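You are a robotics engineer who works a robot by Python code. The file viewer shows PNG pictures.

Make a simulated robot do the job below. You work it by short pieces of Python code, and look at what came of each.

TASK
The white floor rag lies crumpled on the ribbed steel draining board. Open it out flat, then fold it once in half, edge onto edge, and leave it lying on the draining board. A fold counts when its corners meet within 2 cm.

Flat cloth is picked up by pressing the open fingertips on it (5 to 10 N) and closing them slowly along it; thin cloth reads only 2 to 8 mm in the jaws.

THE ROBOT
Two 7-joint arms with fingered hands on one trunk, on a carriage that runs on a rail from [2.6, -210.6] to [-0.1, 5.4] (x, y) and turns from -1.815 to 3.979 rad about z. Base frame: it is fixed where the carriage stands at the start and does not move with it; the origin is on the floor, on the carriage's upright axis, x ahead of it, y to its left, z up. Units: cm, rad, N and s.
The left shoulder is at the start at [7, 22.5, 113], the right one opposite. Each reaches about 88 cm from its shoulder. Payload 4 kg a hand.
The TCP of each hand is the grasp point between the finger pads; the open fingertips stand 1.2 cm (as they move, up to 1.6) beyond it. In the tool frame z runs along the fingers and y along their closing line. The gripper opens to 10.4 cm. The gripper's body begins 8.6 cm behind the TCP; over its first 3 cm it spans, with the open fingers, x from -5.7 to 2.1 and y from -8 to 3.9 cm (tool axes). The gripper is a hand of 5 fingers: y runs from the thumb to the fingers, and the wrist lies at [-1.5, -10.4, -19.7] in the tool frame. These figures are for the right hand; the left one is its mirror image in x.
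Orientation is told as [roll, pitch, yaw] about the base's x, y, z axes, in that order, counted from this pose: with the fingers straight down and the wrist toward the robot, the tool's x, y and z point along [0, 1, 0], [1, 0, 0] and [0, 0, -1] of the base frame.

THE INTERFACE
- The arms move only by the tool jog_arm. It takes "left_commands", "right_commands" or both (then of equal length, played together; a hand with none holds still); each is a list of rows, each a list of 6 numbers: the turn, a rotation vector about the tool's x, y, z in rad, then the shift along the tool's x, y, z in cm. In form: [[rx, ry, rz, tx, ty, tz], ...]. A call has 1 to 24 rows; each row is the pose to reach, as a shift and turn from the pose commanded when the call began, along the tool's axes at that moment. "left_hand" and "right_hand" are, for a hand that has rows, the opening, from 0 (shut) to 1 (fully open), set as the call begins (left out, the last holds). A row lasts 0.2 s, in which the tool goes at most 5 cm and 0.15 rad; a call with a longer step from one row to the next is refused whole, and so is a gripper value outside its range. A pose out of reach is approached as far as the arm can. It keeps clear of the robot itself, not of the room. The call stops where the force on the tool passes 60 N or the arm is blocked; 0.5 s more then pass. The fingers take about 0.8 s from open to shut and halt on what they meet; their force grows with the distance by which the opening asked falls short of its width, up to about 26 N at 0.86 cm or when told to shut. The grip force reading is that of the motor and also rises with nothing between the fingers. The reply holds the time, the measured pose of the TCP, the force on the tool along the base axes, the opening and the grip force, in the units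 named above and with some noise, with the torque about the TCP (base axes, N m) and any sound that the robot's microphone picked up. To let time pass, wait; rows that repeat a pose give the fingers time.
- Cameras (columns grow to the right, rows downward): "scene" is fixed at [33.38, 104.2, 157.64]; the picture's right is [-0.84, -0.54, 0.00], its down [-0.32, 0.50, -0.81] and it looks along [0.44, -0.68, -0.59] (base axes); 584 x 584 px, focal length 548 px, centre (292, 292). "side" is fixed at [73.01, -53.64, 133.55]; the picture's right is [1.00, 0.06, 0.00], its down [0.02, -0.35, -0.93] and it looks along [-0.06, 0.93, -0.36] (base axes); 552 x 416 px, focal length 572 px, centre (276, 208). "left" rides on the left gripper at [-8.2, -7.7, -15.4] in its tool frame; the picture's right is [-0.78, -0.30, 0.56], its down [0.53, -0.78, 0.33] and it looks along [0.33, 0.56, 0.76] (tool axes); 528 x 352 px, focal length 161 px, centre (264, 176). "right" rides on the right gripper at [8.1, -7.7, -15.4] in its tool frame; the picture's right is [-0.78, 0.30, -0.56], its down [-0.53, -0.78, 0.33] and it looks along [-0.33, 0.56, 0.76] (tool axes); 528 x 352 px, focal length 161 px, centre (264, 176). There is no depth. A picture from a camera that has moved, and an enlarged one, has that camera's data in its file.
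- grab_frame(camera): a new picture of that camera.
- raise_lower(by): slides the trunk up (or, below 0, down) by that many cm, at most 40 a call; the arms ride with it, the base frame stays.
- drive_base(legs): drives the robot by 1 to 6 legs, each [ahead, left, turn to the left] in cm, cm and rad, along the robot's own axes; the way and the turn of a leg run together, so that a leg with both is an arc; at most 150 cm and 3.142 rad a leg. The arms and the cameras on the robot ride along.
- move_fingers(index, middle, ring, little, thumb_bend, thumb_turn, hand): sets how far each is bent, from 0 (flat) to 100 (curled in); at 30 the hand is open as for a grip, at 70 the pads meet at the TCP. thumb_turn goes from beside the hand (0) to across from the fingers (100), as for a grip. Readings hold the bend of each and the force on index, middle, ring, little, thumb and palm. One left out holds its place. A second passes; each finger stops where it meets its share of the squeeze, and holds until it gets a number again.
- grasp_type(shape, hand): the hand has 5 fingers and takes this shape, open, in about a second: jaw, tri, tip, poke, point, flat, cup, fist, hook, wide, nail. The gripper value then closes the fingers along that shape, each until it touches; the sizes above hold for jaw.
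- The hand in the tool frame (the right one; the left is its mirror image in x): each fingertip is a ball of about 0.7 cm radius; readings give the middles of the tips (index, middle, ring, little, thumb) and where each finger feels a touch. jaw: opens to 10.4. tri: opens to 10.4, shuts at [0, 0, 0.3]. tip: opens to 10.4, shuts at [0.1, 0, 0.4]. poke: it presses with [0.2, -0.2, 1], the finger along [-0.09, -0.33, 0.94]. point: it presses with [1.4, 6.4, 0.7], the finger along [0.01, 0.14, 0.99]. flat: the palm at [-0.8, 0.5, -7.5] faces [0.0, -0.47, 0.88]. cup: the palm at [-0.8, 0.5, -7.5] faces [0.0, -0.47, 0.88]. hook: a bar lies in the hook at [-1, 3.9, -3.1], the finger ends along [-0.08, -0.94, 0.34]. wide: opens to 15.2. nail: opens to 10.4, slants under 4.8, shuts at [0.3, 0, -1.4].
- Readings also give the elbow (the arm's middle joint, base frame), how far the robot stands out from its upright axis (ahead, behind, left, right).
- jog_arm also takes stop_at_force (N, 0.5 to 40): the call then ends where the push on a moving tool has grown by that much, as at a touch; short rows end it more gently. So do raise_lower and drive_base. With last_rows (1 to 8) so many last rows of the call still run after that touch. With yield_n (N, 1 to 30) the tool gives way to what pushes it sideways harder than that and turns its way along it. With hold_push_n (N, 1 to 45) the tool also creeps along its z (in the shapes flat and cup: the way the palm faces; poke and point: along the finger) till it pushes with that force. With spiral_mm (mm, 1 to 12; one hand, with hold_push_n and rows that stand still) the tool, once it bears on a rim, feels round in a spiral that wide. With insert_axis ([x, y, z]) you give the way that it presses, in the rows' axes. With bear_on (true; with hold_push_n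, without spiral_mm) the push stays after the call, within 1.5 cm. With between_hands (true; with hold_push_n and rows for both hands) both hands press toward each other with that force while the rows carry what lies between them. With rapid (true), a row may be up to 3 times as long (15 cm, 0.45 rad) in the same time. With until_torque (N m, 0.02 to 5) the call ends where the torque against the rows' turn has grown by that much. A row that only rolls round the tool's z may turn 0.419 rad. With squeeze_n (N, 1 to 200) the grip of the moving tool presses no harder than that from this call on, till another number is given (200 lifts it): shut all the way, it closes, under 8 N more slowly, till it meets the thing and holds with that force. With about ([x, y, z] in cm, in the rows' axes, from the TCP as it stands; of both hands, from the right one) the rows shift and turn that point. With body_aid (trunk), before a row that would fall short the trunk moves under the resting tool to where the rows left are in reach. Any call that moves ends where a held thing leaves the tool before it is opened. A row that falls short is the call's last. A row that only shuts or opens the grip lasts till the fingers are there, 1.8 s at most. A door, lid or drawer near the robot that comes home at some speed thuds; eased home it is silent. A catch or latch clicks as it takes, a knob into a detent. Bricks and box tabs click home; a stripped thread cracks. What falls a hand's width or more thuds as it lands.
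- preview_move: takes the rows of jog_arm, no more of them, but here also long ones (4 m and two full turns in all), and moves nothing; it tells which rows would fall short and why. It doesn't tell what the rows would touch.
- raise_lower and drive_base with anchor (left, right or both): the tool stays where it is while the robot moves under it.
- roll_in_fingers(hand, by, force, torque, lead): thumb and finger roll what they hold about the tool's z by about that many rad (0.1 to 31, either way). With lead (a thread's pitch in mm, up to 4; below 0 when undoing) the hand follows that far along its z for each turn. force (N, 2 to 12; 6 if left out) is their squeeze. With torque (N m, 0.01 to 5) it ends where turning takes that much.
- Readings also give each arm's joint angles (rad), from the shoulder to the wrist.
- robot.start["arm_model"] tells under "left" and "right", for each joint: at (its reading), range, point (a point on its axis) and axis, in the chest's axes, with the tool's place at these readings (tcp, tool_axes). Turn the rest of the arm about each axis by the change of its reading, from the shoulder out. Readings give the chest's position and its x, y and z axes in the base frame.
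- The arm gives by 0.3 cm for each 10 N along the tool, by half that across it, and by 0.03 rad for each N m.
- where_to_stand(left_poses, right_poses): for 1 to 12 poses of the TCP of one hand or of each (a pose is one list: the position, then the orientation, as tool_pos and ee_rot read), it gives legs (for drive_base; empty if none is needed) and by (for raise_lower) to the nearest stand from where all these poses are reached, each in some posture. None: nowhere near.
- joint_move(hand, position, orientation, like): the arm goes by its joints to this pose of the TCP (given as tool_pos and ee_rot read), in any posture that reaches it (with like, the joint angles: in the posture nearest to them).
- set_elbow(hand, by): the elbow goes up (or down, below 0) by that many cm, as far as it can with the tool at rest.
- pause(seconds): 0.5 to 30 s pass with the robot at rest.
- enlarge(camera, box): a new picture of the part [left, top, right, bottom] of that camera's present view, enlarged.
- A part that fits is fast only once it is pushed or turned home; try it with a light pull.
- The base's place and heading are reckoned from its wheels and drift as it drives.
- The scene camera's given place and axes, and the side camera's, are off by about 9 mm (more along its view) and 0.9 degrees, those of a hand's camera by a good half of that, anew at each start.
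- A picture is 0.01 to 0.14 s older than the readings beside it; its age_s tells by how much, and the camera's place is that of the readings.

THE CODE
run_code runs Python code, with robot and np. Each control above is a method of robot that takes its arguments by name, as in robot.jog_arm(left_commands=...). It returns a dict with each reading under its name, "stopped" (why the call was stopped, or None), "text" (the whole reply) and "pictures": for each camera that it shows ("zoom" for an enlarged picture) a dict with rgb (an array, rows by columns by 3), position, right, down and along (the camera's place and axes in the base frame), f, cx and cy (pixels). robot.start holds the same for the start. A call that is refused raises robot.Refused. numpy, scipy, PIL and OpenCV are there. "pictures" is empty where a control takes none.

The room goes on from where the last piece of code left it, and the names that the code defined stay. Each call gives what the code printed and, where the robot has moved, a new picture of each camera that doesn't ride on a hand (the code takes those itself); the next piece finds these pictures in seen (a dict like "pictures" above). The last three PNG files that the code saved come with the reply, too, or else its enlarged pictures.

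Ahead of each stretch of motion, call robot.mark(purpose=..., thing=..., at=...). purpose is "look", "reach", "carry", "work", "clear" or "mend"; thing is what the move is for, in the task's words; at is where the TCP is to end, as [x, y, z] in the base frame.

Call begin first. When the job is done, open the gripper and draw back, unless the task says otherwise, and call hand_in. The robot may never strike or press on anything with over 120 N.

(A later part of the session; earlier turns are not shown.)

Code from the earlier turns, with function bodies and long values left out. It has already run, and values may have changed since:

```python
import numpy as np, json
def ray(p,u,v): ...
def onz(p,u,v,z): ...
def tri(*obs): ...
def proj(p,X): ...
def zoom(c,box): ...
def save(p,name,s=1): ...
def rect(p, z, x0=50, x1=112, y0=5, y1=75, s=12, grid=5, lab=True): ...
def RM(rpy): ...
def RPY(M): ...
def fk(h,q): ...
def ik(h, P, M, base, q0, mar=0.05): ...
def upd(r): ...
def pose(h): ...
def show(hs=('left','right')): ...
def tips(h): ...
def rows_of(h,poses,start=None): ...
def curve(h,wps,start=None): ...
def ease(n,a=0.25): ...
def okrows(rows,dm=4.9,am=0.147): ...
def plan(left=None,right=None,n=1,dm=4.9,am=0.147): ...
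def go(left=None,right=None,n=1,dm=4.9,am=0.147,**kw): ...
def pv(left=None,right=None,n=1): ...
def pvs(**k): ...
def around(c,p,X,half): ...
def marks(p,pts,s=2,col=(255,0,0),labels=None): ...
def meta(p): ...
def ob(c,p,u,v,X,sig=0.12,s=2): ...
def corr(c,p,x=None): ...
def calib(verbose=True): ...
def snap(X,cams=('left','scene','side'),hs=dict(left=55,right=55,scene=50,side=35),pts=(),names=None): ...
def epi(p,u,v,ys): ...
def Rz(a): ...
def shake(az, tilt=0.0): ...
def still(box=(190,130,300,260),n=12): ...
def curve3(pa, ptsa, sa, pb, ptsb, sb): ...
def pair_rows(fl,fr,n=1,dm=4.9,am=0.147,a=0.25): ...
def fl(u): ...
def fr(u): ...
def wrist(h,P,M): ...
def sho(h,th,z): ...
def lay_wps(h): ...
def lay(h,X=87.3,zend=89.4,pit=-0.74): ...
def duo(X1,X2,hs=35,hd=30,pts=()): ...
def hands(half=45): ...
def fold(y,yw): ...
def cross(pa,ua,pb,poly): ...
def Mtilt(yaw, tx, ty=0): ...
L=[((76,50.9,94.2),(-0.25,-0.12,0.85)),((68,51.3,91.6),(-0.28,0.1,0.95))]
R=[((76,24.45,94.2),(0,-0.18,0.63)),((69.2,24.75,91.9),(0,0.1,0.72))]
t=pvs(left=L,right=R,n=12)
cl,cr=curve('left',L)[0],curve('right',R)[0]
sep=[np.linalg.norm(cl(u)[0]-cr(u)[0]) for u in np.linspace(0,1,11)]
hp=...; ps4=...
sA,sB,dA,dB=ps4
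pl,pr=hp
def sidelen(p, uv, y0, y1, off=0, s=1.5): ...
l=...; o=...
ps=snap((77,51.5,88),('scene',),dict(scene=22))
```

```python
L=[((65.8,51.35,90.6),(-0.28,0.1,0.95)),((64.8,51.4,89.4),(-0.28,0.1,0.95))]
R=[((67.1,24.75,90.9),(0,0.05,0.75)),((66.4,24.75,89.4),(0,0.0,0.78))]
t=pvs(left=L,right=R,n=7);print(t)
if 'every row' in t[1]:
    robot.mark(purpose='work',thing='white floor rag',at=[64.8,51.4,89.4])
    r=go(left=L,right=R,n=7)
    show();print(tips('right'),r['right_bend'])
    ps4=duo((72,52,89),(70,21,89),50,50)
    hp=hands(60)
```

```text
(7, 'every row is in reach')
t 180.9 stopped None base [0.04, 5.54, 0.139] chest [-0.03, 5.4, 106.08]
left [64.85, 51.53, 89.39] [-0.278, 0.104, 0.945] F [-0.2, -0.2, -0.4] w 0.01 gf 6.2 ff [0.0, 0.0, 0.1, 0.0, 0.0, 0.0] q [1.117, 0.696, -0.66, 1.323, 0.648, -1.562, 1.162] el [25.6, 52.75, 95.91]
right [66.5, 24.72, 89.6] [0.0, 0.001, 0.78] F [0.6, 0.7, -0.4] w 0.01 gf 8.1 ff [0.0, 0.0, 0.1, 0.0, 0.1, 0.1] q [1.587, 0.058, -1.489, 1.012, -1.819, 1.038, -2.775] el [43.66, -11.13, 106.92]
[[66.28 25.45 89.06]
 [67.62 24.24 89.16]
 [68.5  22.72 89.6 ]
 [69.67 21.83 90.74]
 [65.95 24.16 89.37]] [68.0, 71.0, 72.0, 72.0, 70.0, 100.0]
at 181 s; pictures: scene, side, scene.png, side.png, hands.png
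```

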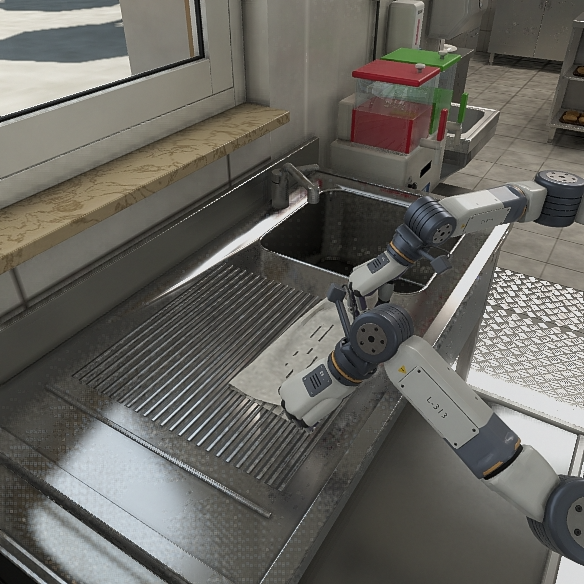

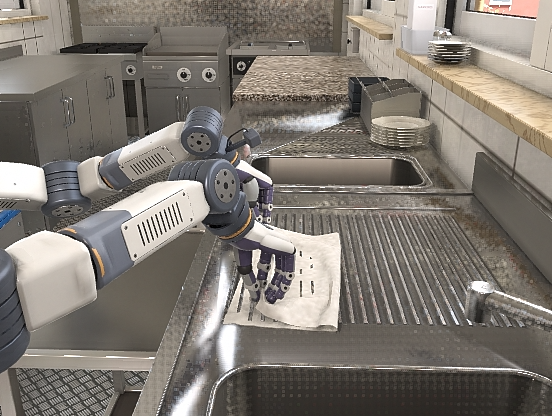

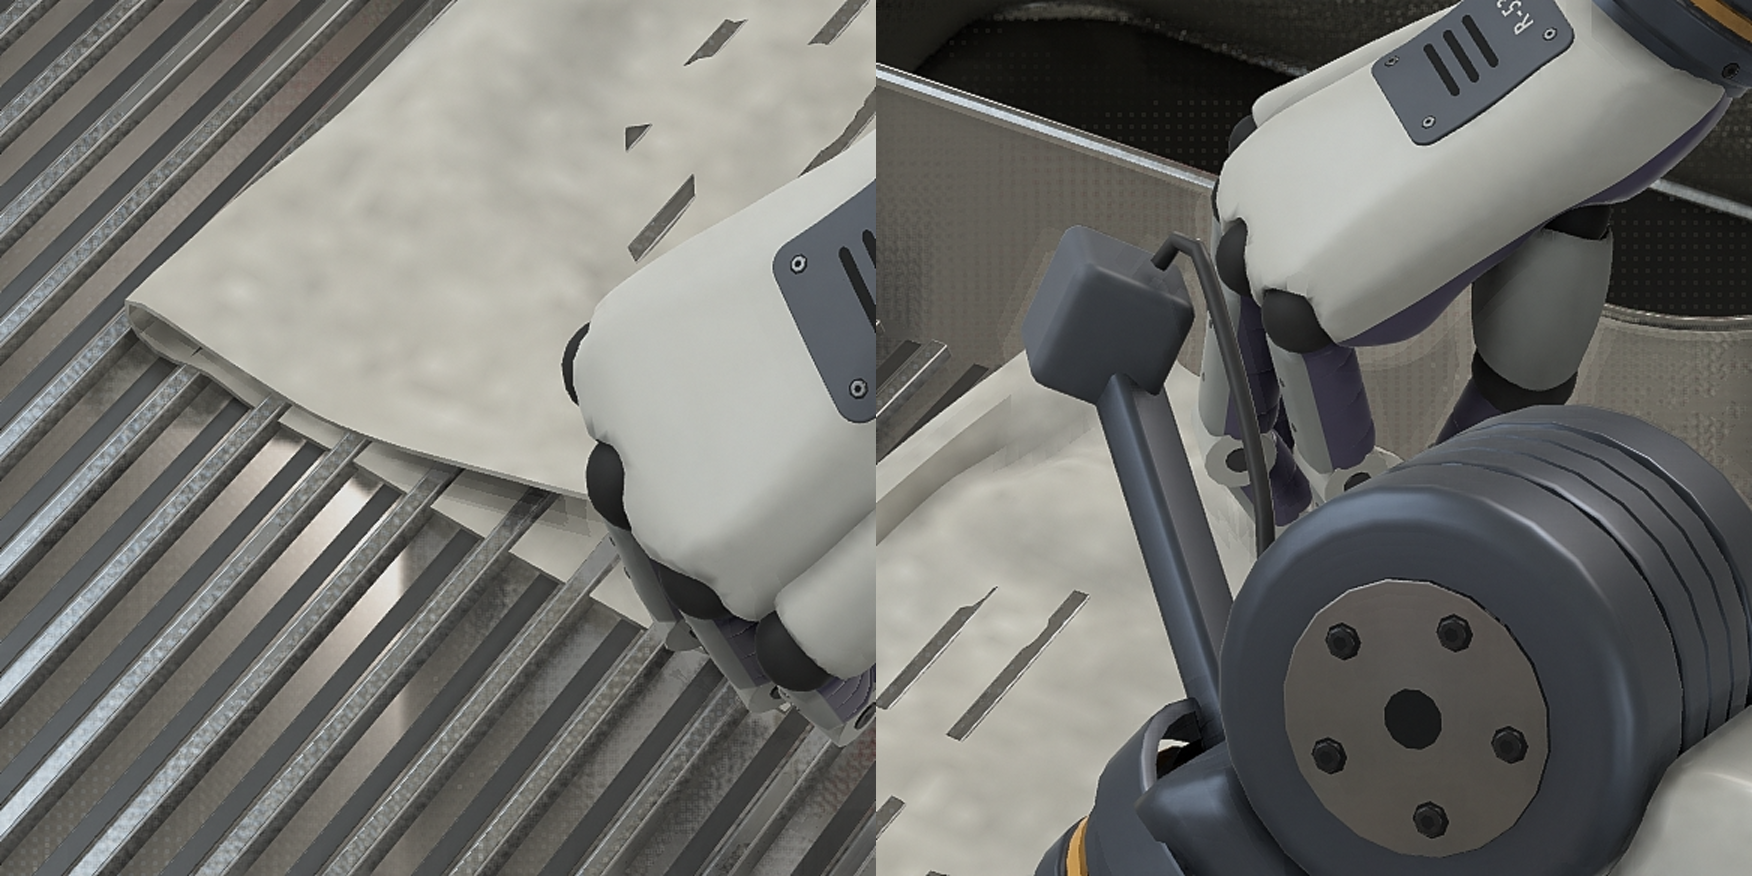

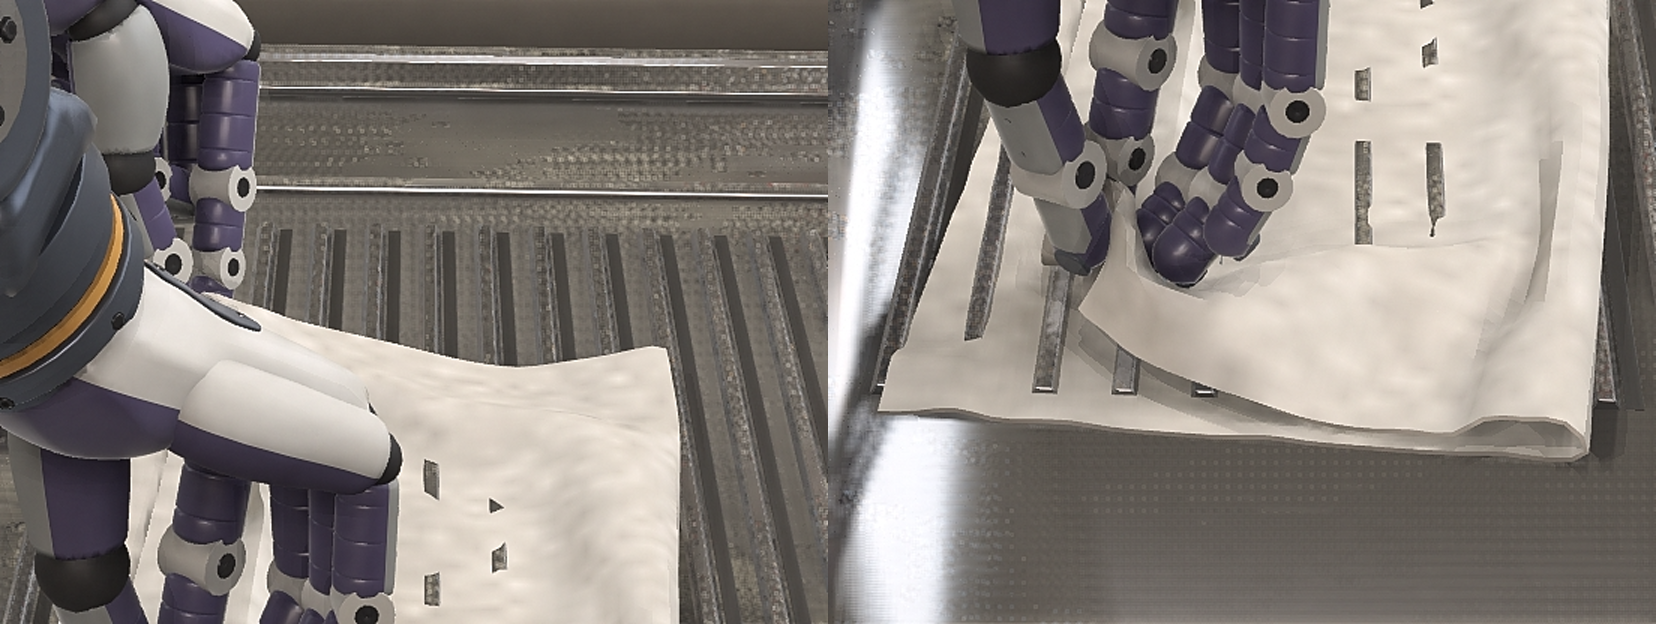

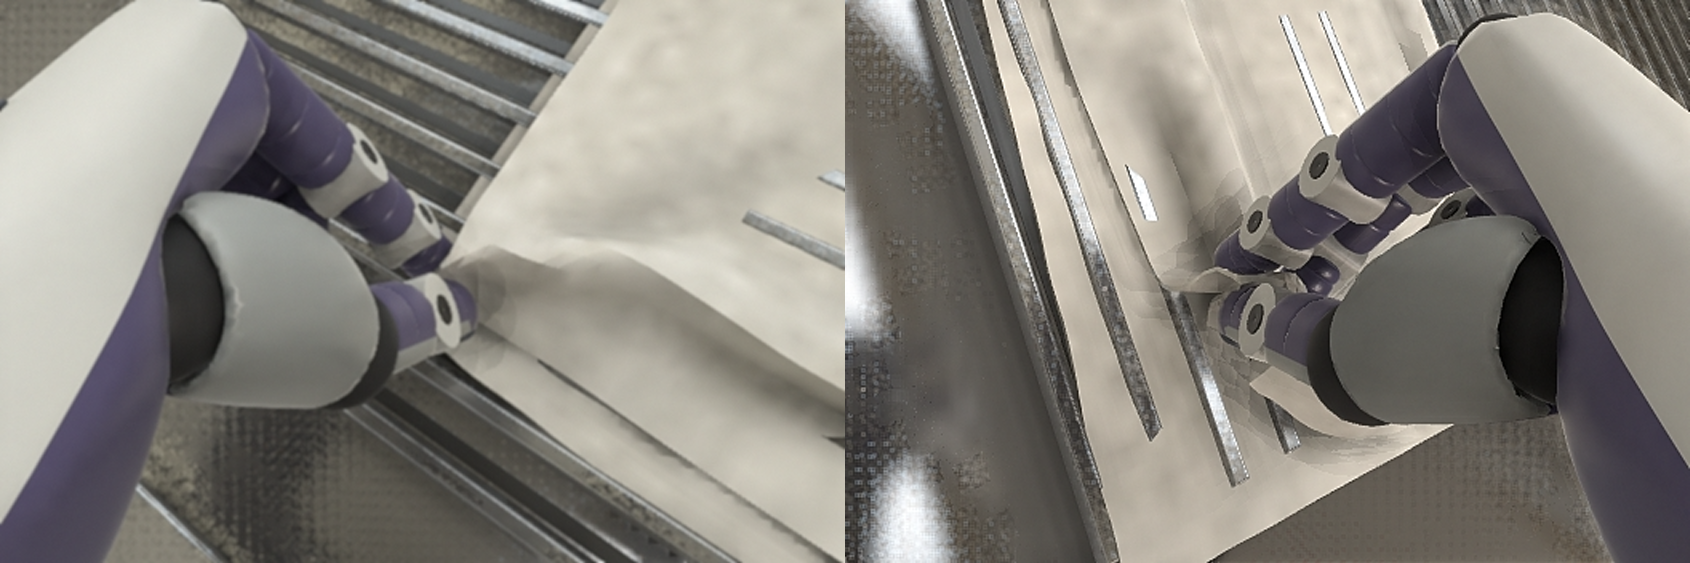

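```python
sA,sB,dA,dB=ps4
pl,pr=hp
print('free L',onz(sA,785/1.5,711/1.5,87.3))
print('free R',onz(dB,(878-828)/1.5,410/1.5,87.3))
print('nose L',onz(sA,127/1.5,305/1.5,88.1),tri((sA,127/1.5,302/1.5),(dA,666/1.5,349/1.5)))
print('nose R',onz(dB,(1589-828)/1.5,447/1.5,87.7),onz(dB,(1605-828)/1.5,100/1.5,88))
ps=snap((65.8,23.8,88.6),('right','side'),dict(right=22,side=14))
p=corr('left',robot.grab_frame(camera='left')['pictures']['left']);print(proj(p,(65.8,23.8,88.6)))
zl=corr('left',around('left',p,(65,33,88.5),60));save(zl,'left.png',2.5)
```

```text
free L [63.93 52.78 87.3 ]
free R [61.51 19.05 87.3 ]
nose L [79.91 51.67 88.1 ] (array([79.91, 51.68, 88.19]), [0.01, 0.01])
nose R [78.07 17.75 87.7 ] [79.3  34.46 88.  ]
[756.98 485.91]
at 181 s; pictures: right.png, side.png, left.png
```

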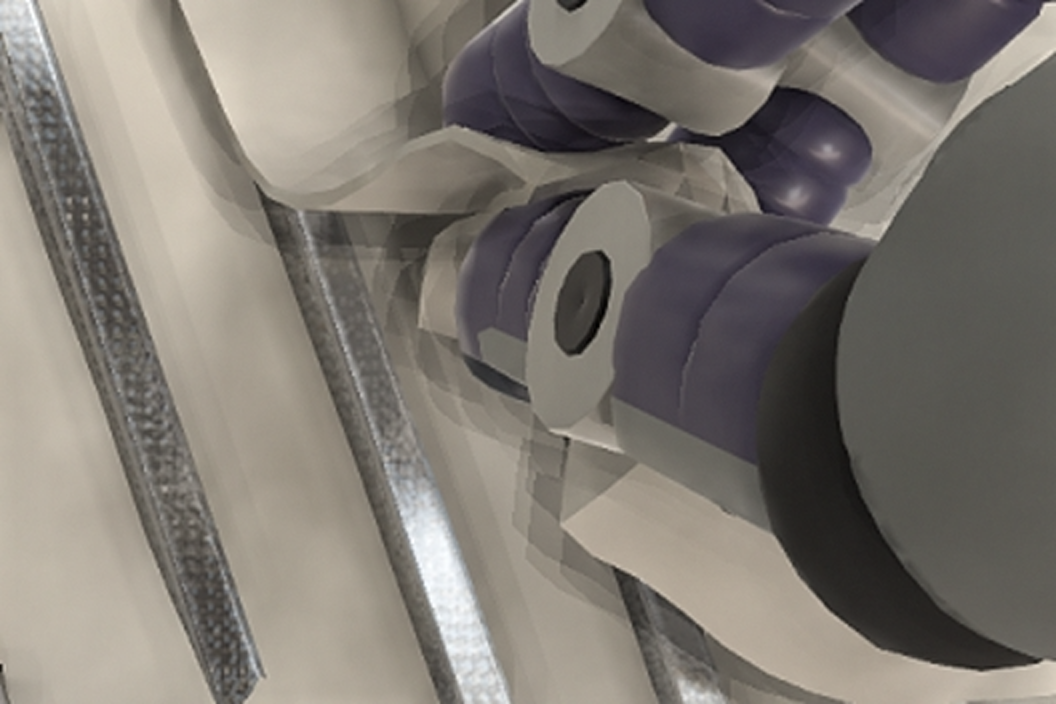

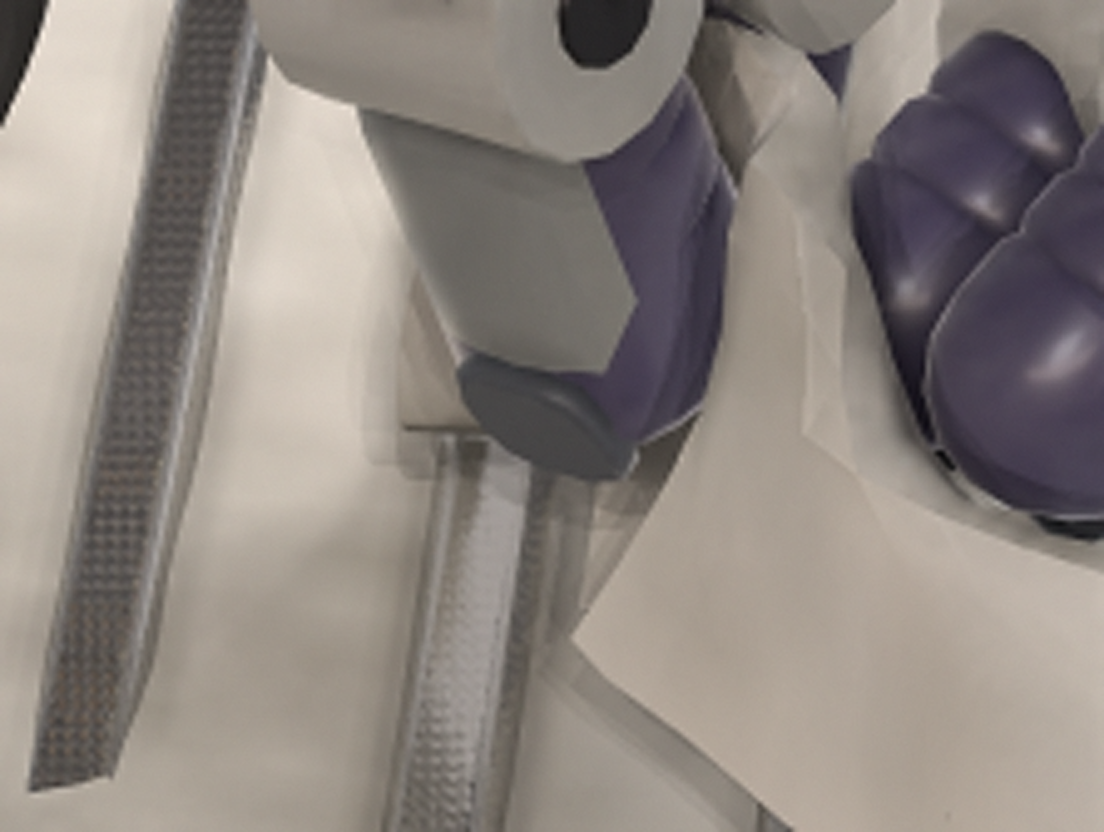

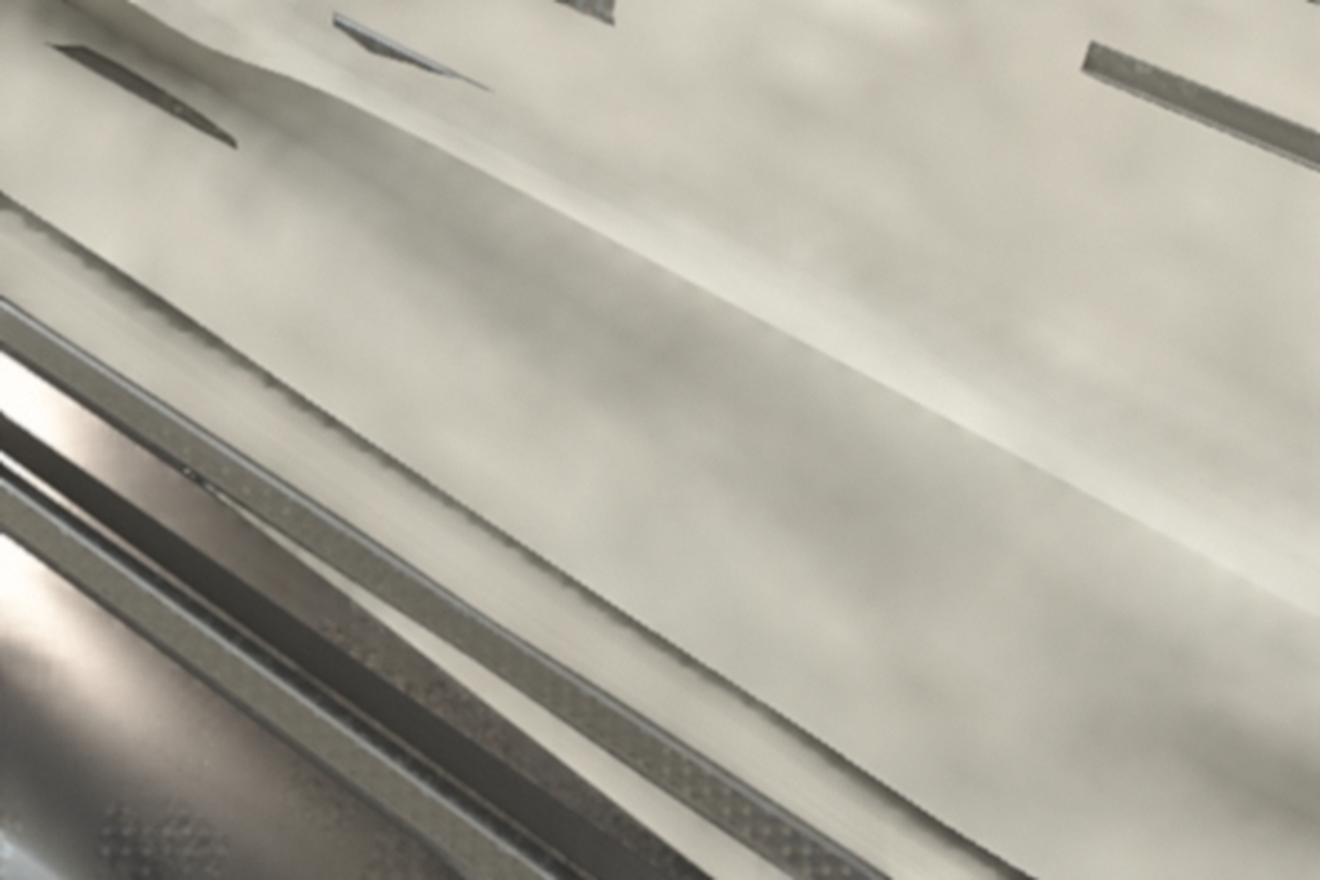

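```python
R_,D_=ps['right'],ps['side']
print('tip',tri((R_,420/2,328/2),(D_,402/2,428/2)))
print('kink',tri((R_,562/2,524/2),(D_,573/2,638/2)))
print('nail',tri((R_,492/2,380/2),(D_,500/2,410/2)))
for q in [(428,260),(440,232),(480,212)]:
    print(q,cross(R_,(q[0]/2,q[1]/2),D_,[np.array(a)/2 for a in [(402,428),(403,320),(420,265)]]))
print('sidehem',cross(R_,(462/2,340/2),D_,[np.array(a)/2 for a in [(402,428),(480,428)]]))
print('crest',tri((R_,690/2,145/2),(D_,720/2,25/2)))
print('hem knee',onz(R_,290/2,205/2,87.7),'hem',onz(R_,180/2,0,87.6))
T=tips('right');print(T)
pts=[T[4],T[4]-[0,0,0.7],T[0],T[1]]
save(marks(R_,pts),'right.png');save(marks(D_,pts),'side.png')
```

```text
tip (array([65.01, 24.28, 88.36]), [0.12, 0.12])
kink (array([65.93, 22.57, 88.08]), [0.01, 0.01])
nail (array([65.43, 23.81, 88.65]), [0.04, 0.04])
(428, 260) (array([64.98, 24.77, 88.97]), 0.02, array([209.56, 133.91]))
(440, 232) (array([65.05, 24.89, 88.98]), 0.11, array([210. , 132.5]))
(480, 212) (array([65.17, 24.87, 89.09]), 0.27, array([209.56, 133.91]))
sidehem (array([65.35, 24.11, 88.42]), 0.04, array([239., 214.]))
crest (array([66.52, 24.9 , 90.34]), [0.0, 0.0])
hem knee [64.82 25.48 87.7 ] hem [64.54 27.2  87.6 ]
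[[66.28 25.45 89.06]
 [67.62 24.24 89.16]
 [68.5  22.72 89.6 ]
 [69.67 21.83 90.74]
 [65.95 24.16 89.37]]
at 181 s; pictures: right.png, side.png
```

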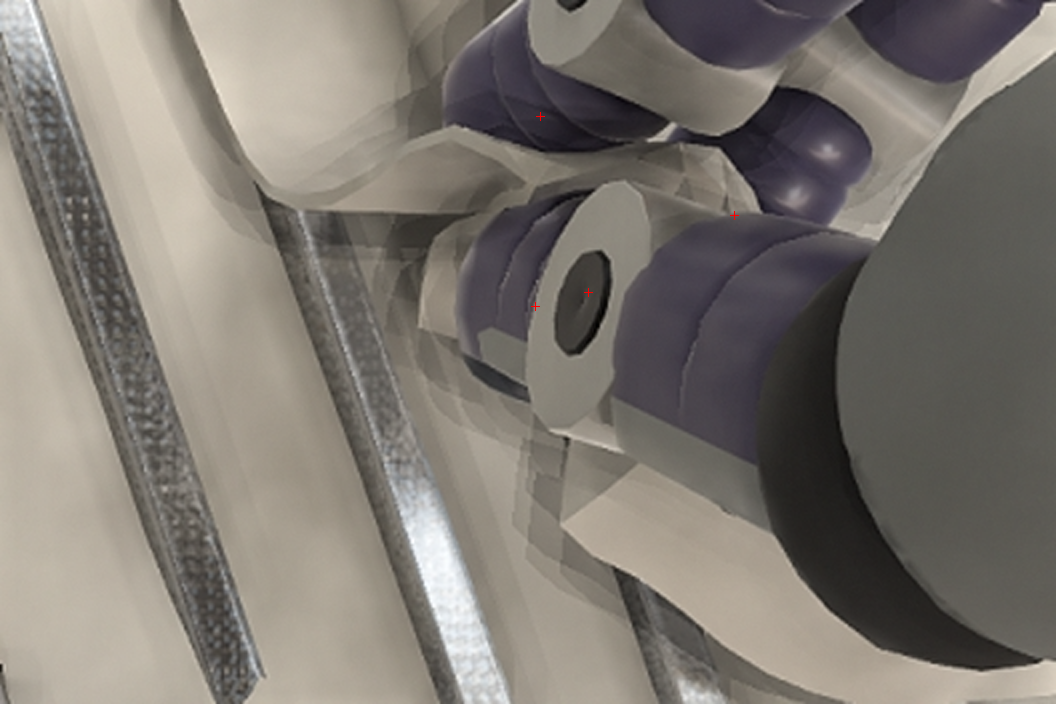

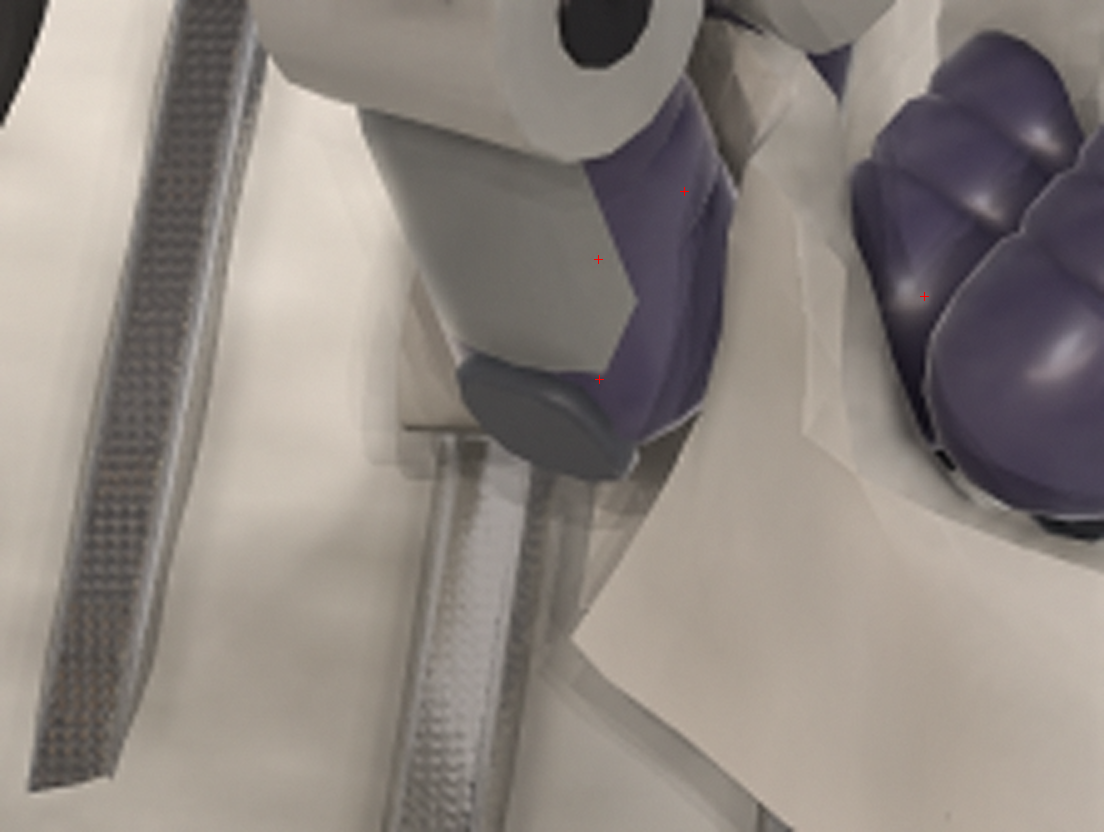

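```python
P0,M0=pose('right')
tgt=(np.array([66.0,24.65,89.5]),RM((0.1,0,0.92)))
c=curve('right',[(tgt[0],tgt[1])])[0]
rows=rows_of('right',[c(u) for u in (0.35,0.8,1,1,1,1,1,1)])
print(robot.preview_move(right_commands=rows)['text'].split('\n')[0])
robot.mark(purpose='work',thing='white floor rag',at=[66.0,24.7,88.3])
r=upd(robot.jog_arm(right_commands=rows,hold_push_n=5))
show();print(tips('right'),r['right_bend']);print(r['text'][:300])
ps=snap((65.3,23.8,87.8),('right','side'),dict(right=30,side=20))
```

```text
every row is in reach
t 182.7 stopped None base [0.04, 5.54, 0.139] chest [-0.07, 5.38, 106.09]
left [64.82, 51.51, 89.42] [-0.278, 0.104, 0.945] F [-0.7, 0.7, 1.3] w 0.01 gf 6.2 ff [0.0, 0.1, 0.0, 0.0, 0.1, 0.0] q [1.117, 0.696, -0.66, 1.323, 0.648, -1.564, 1.162] el [25.68, 52.95, 95.71]
right [65.9, 24.76, 88.4] [0.092, -0.005, 0.916] F [0.2, -0.9, 4.4] w 0.01 gf 8.2 ff [0.1, 0.1, 0.0, 0.0, 0.0, 0.0] q [1.525, 0.075, -1.414, 0.967, -1.682, 1.016, -3.007] el [43.93, -11.77, 105.03]
[[65.55 25.48 87.93]
 [67.04 24.47 87.86]
 [68.15 23.06 88.14]
 [69.5  22.27 89.14]
 [65.52 24.16 88.06]] [68.0, 71.0, 72.0, 72.0, 70.0, 100.0]
t: 182.7
left_tool_pos: [64.82, 51.51, 89.42]
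left_ee_rot: [-0.278, 0.104, 0.945]
left_contact_force: [-0.7, 0.7, 1.3]
left_mean force: [-0.08, -0.13, -0.19]
left_wrist_torque: [-0.01, -0.06, 0.01]
left_grip_width: 0.01
left_grasp_force: 6.2
left_shape: tip
left_bend: [68.0, 100.0, 100.0, 100.0, 70.
at 183 s; pictures: scene, side, right.png, side.png
```

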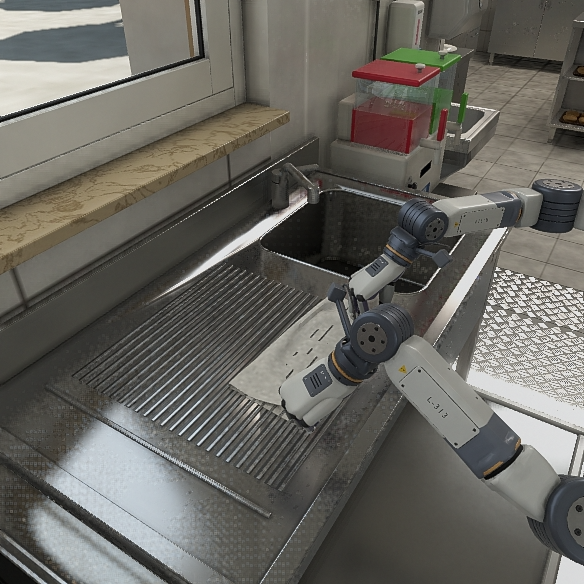

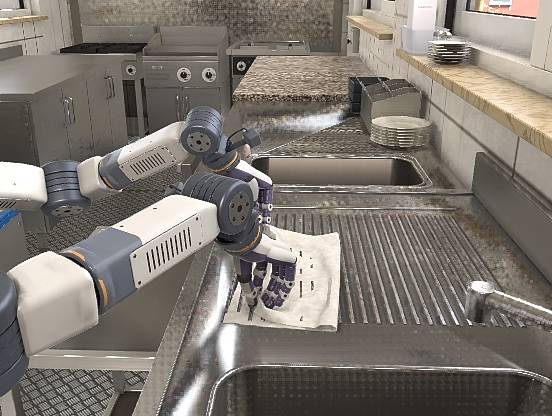

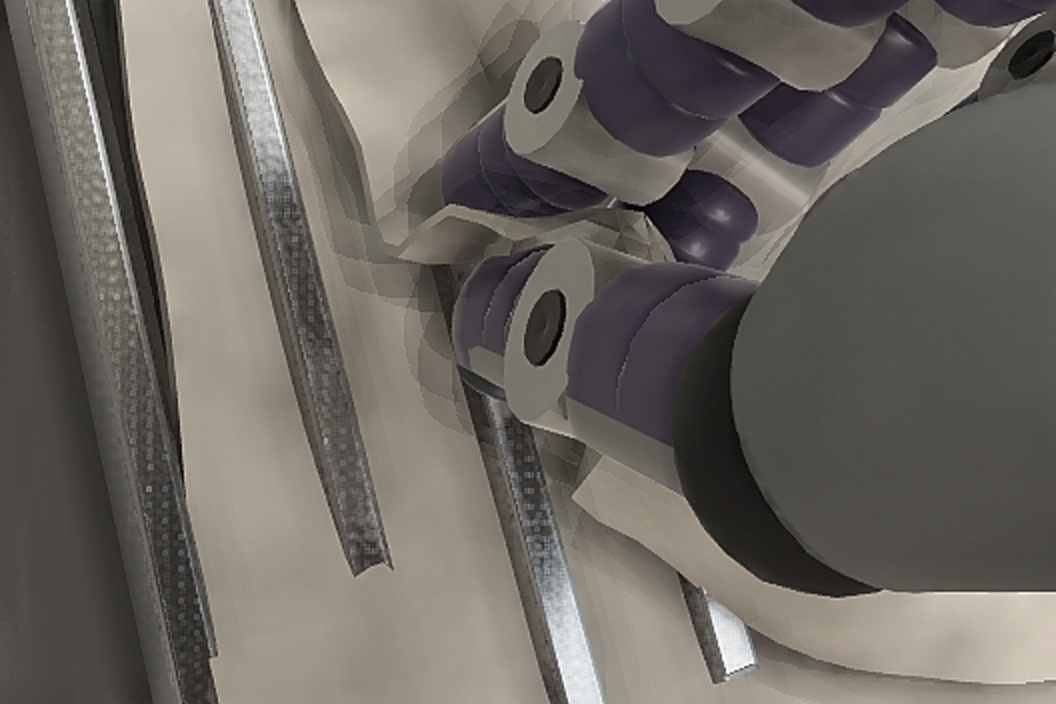

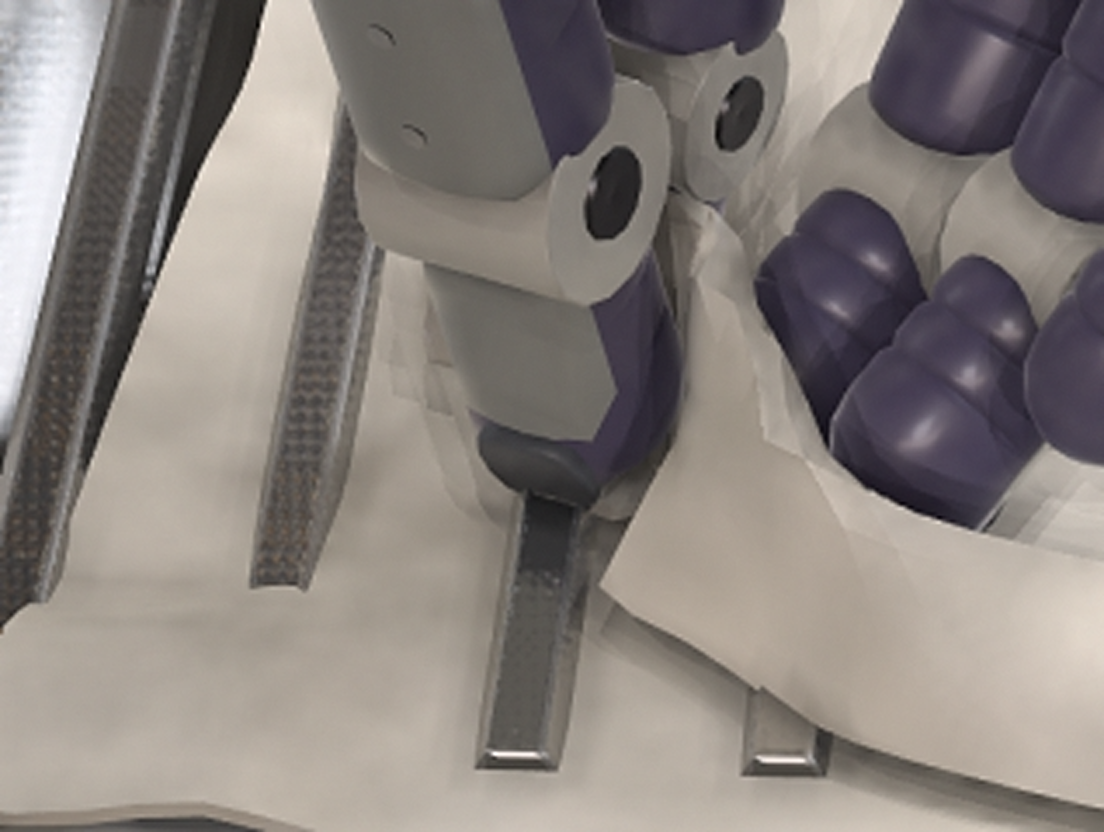

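```python
r=upd(robot.move_fingers(hand='right',thumb_bend=52))
show(['right']);print(tips('right'),r['right_bend'])
ps=snap((64.6,22.8,87.8),('right','side'),dict(right=40,side=26))
```

```text
t 184.0 stopped None base [0.04, 5.54, 0.139] chest [-0.07, 5.4, 106.08]
right [65.87, 24.74, 88.38] [0.094, -0.002, 0.916] F [-0.3, 0.9, 3.8] w 0.51 gf 0.2 ff [0.0, 0.0, 0.0, 0.1, 0.1, 0.1] q [1.525, 0.073, -1.415, 0.965, -1.682, 1.018, -3.009] el [43.93, -11.77, 105.03]
[[65.19 24.65 88.33]
 [66.72 24.11 87.91]
 [68.12 23.04 88.11]
 [69.48 22.25 89.11]
 [64.62 22.85 87.97]] [73.0, 72.0, 72.0, 72.0, 62.0, 100.0]
at 185 s; pictures: scene, side, right.png, side.png
```

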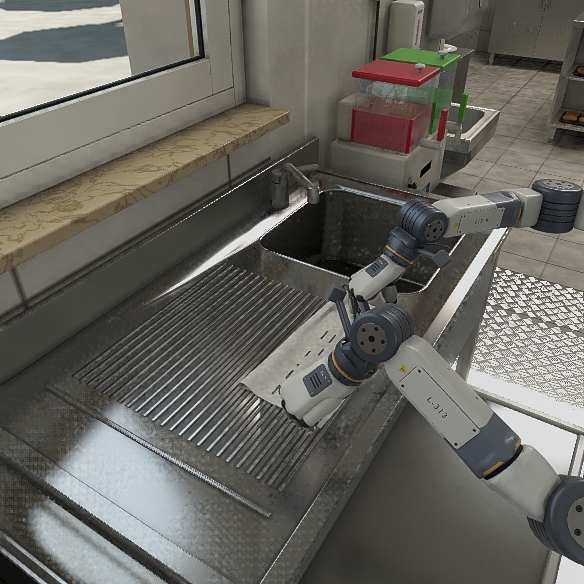

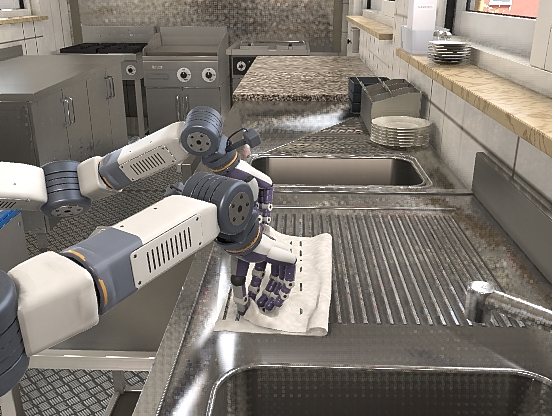

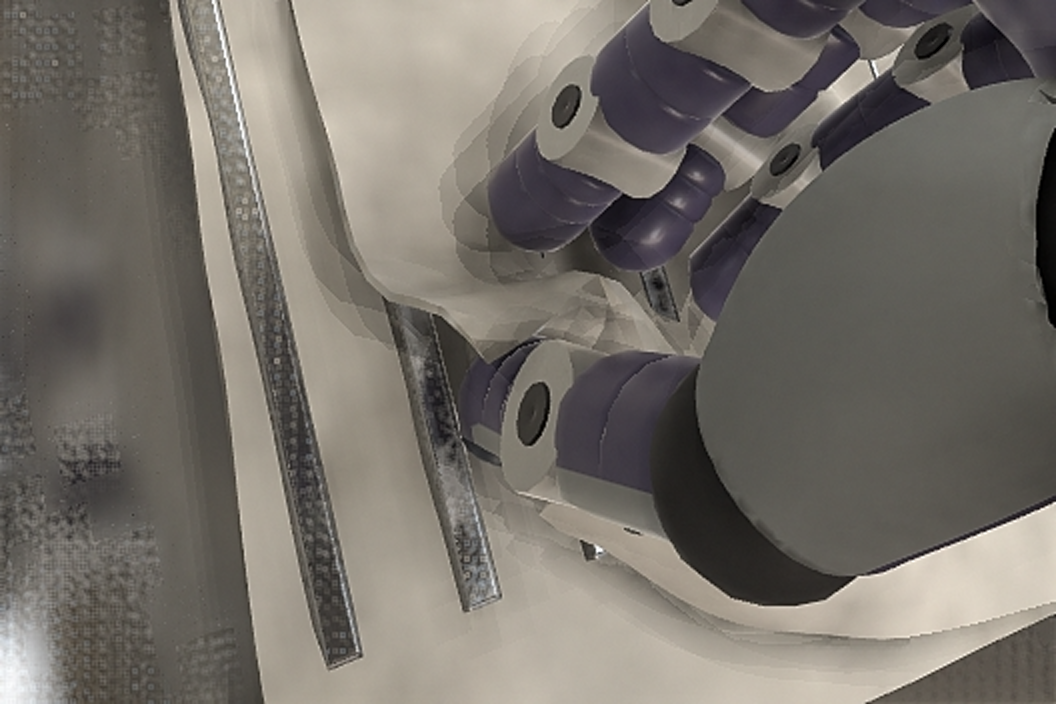

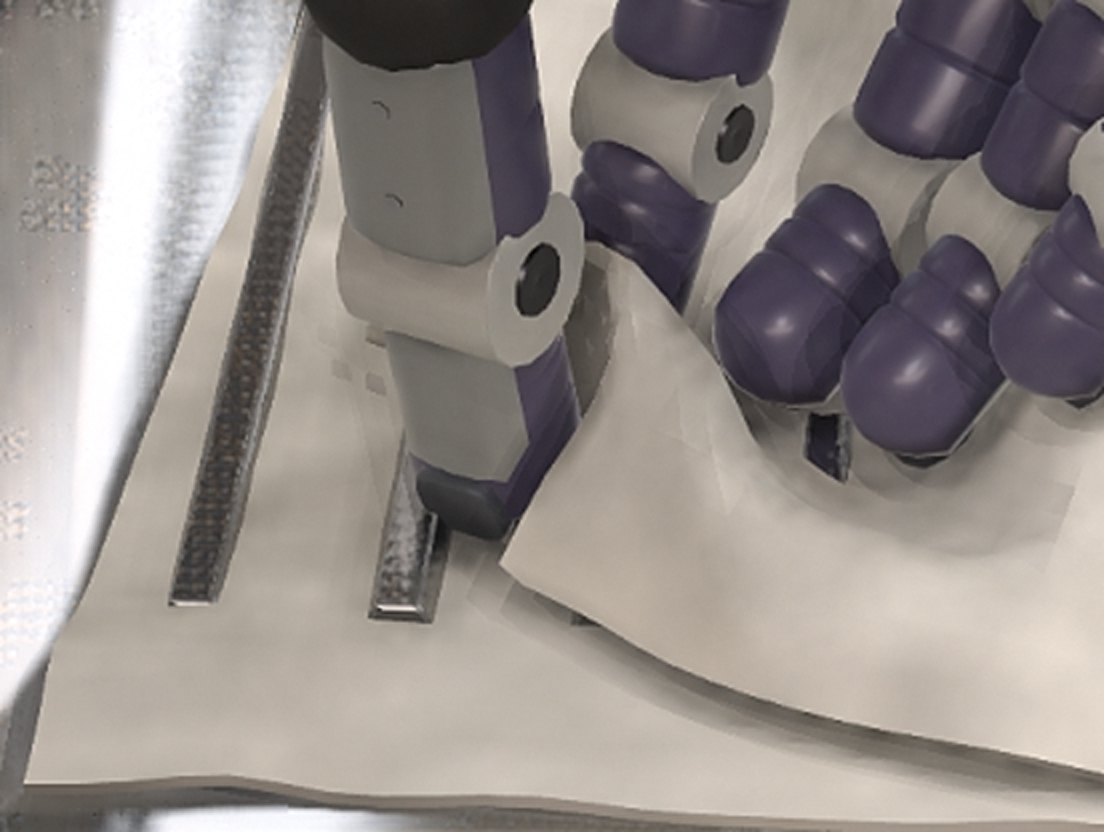

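```python
ps4=duo((72,51,89),(68,21,89),50,55)
hp=hands(75)
show()
```

```text
t 184.0 stopped None base [0.04, 5.54, 0.139] chest [-0.07, 5.4, 106.08]
left [64.82, 51.52, 89.41] [-0.278, 0.104, 0.945] F [-0.4, 0.6, 0.6] w 0.01 gf 6.3 ff [0.0, 0.0, 0.0, 0.0, 0.0, 0.0] q [1.117, 0.696, -0.66, 1.323, 0.648, -1.564, 1.162] el [25.68, 52.95, 95.71]
right [65.87, 24.74, 88.38] [0.094, -0.002, 0.916] F [-0.3, 0.9, 3.8] w 0.51 gf 0.2 ff [0.0, 0.0, 0.0, 0.1, 0.1, 0.1] q [1.525, 0.073, -1.415, 0.965, -1.682, 1.018, -3.009] el [43.93, -11.77, 105.03]
at 185 s; pictures: scene.png, side.png, hands.png
```

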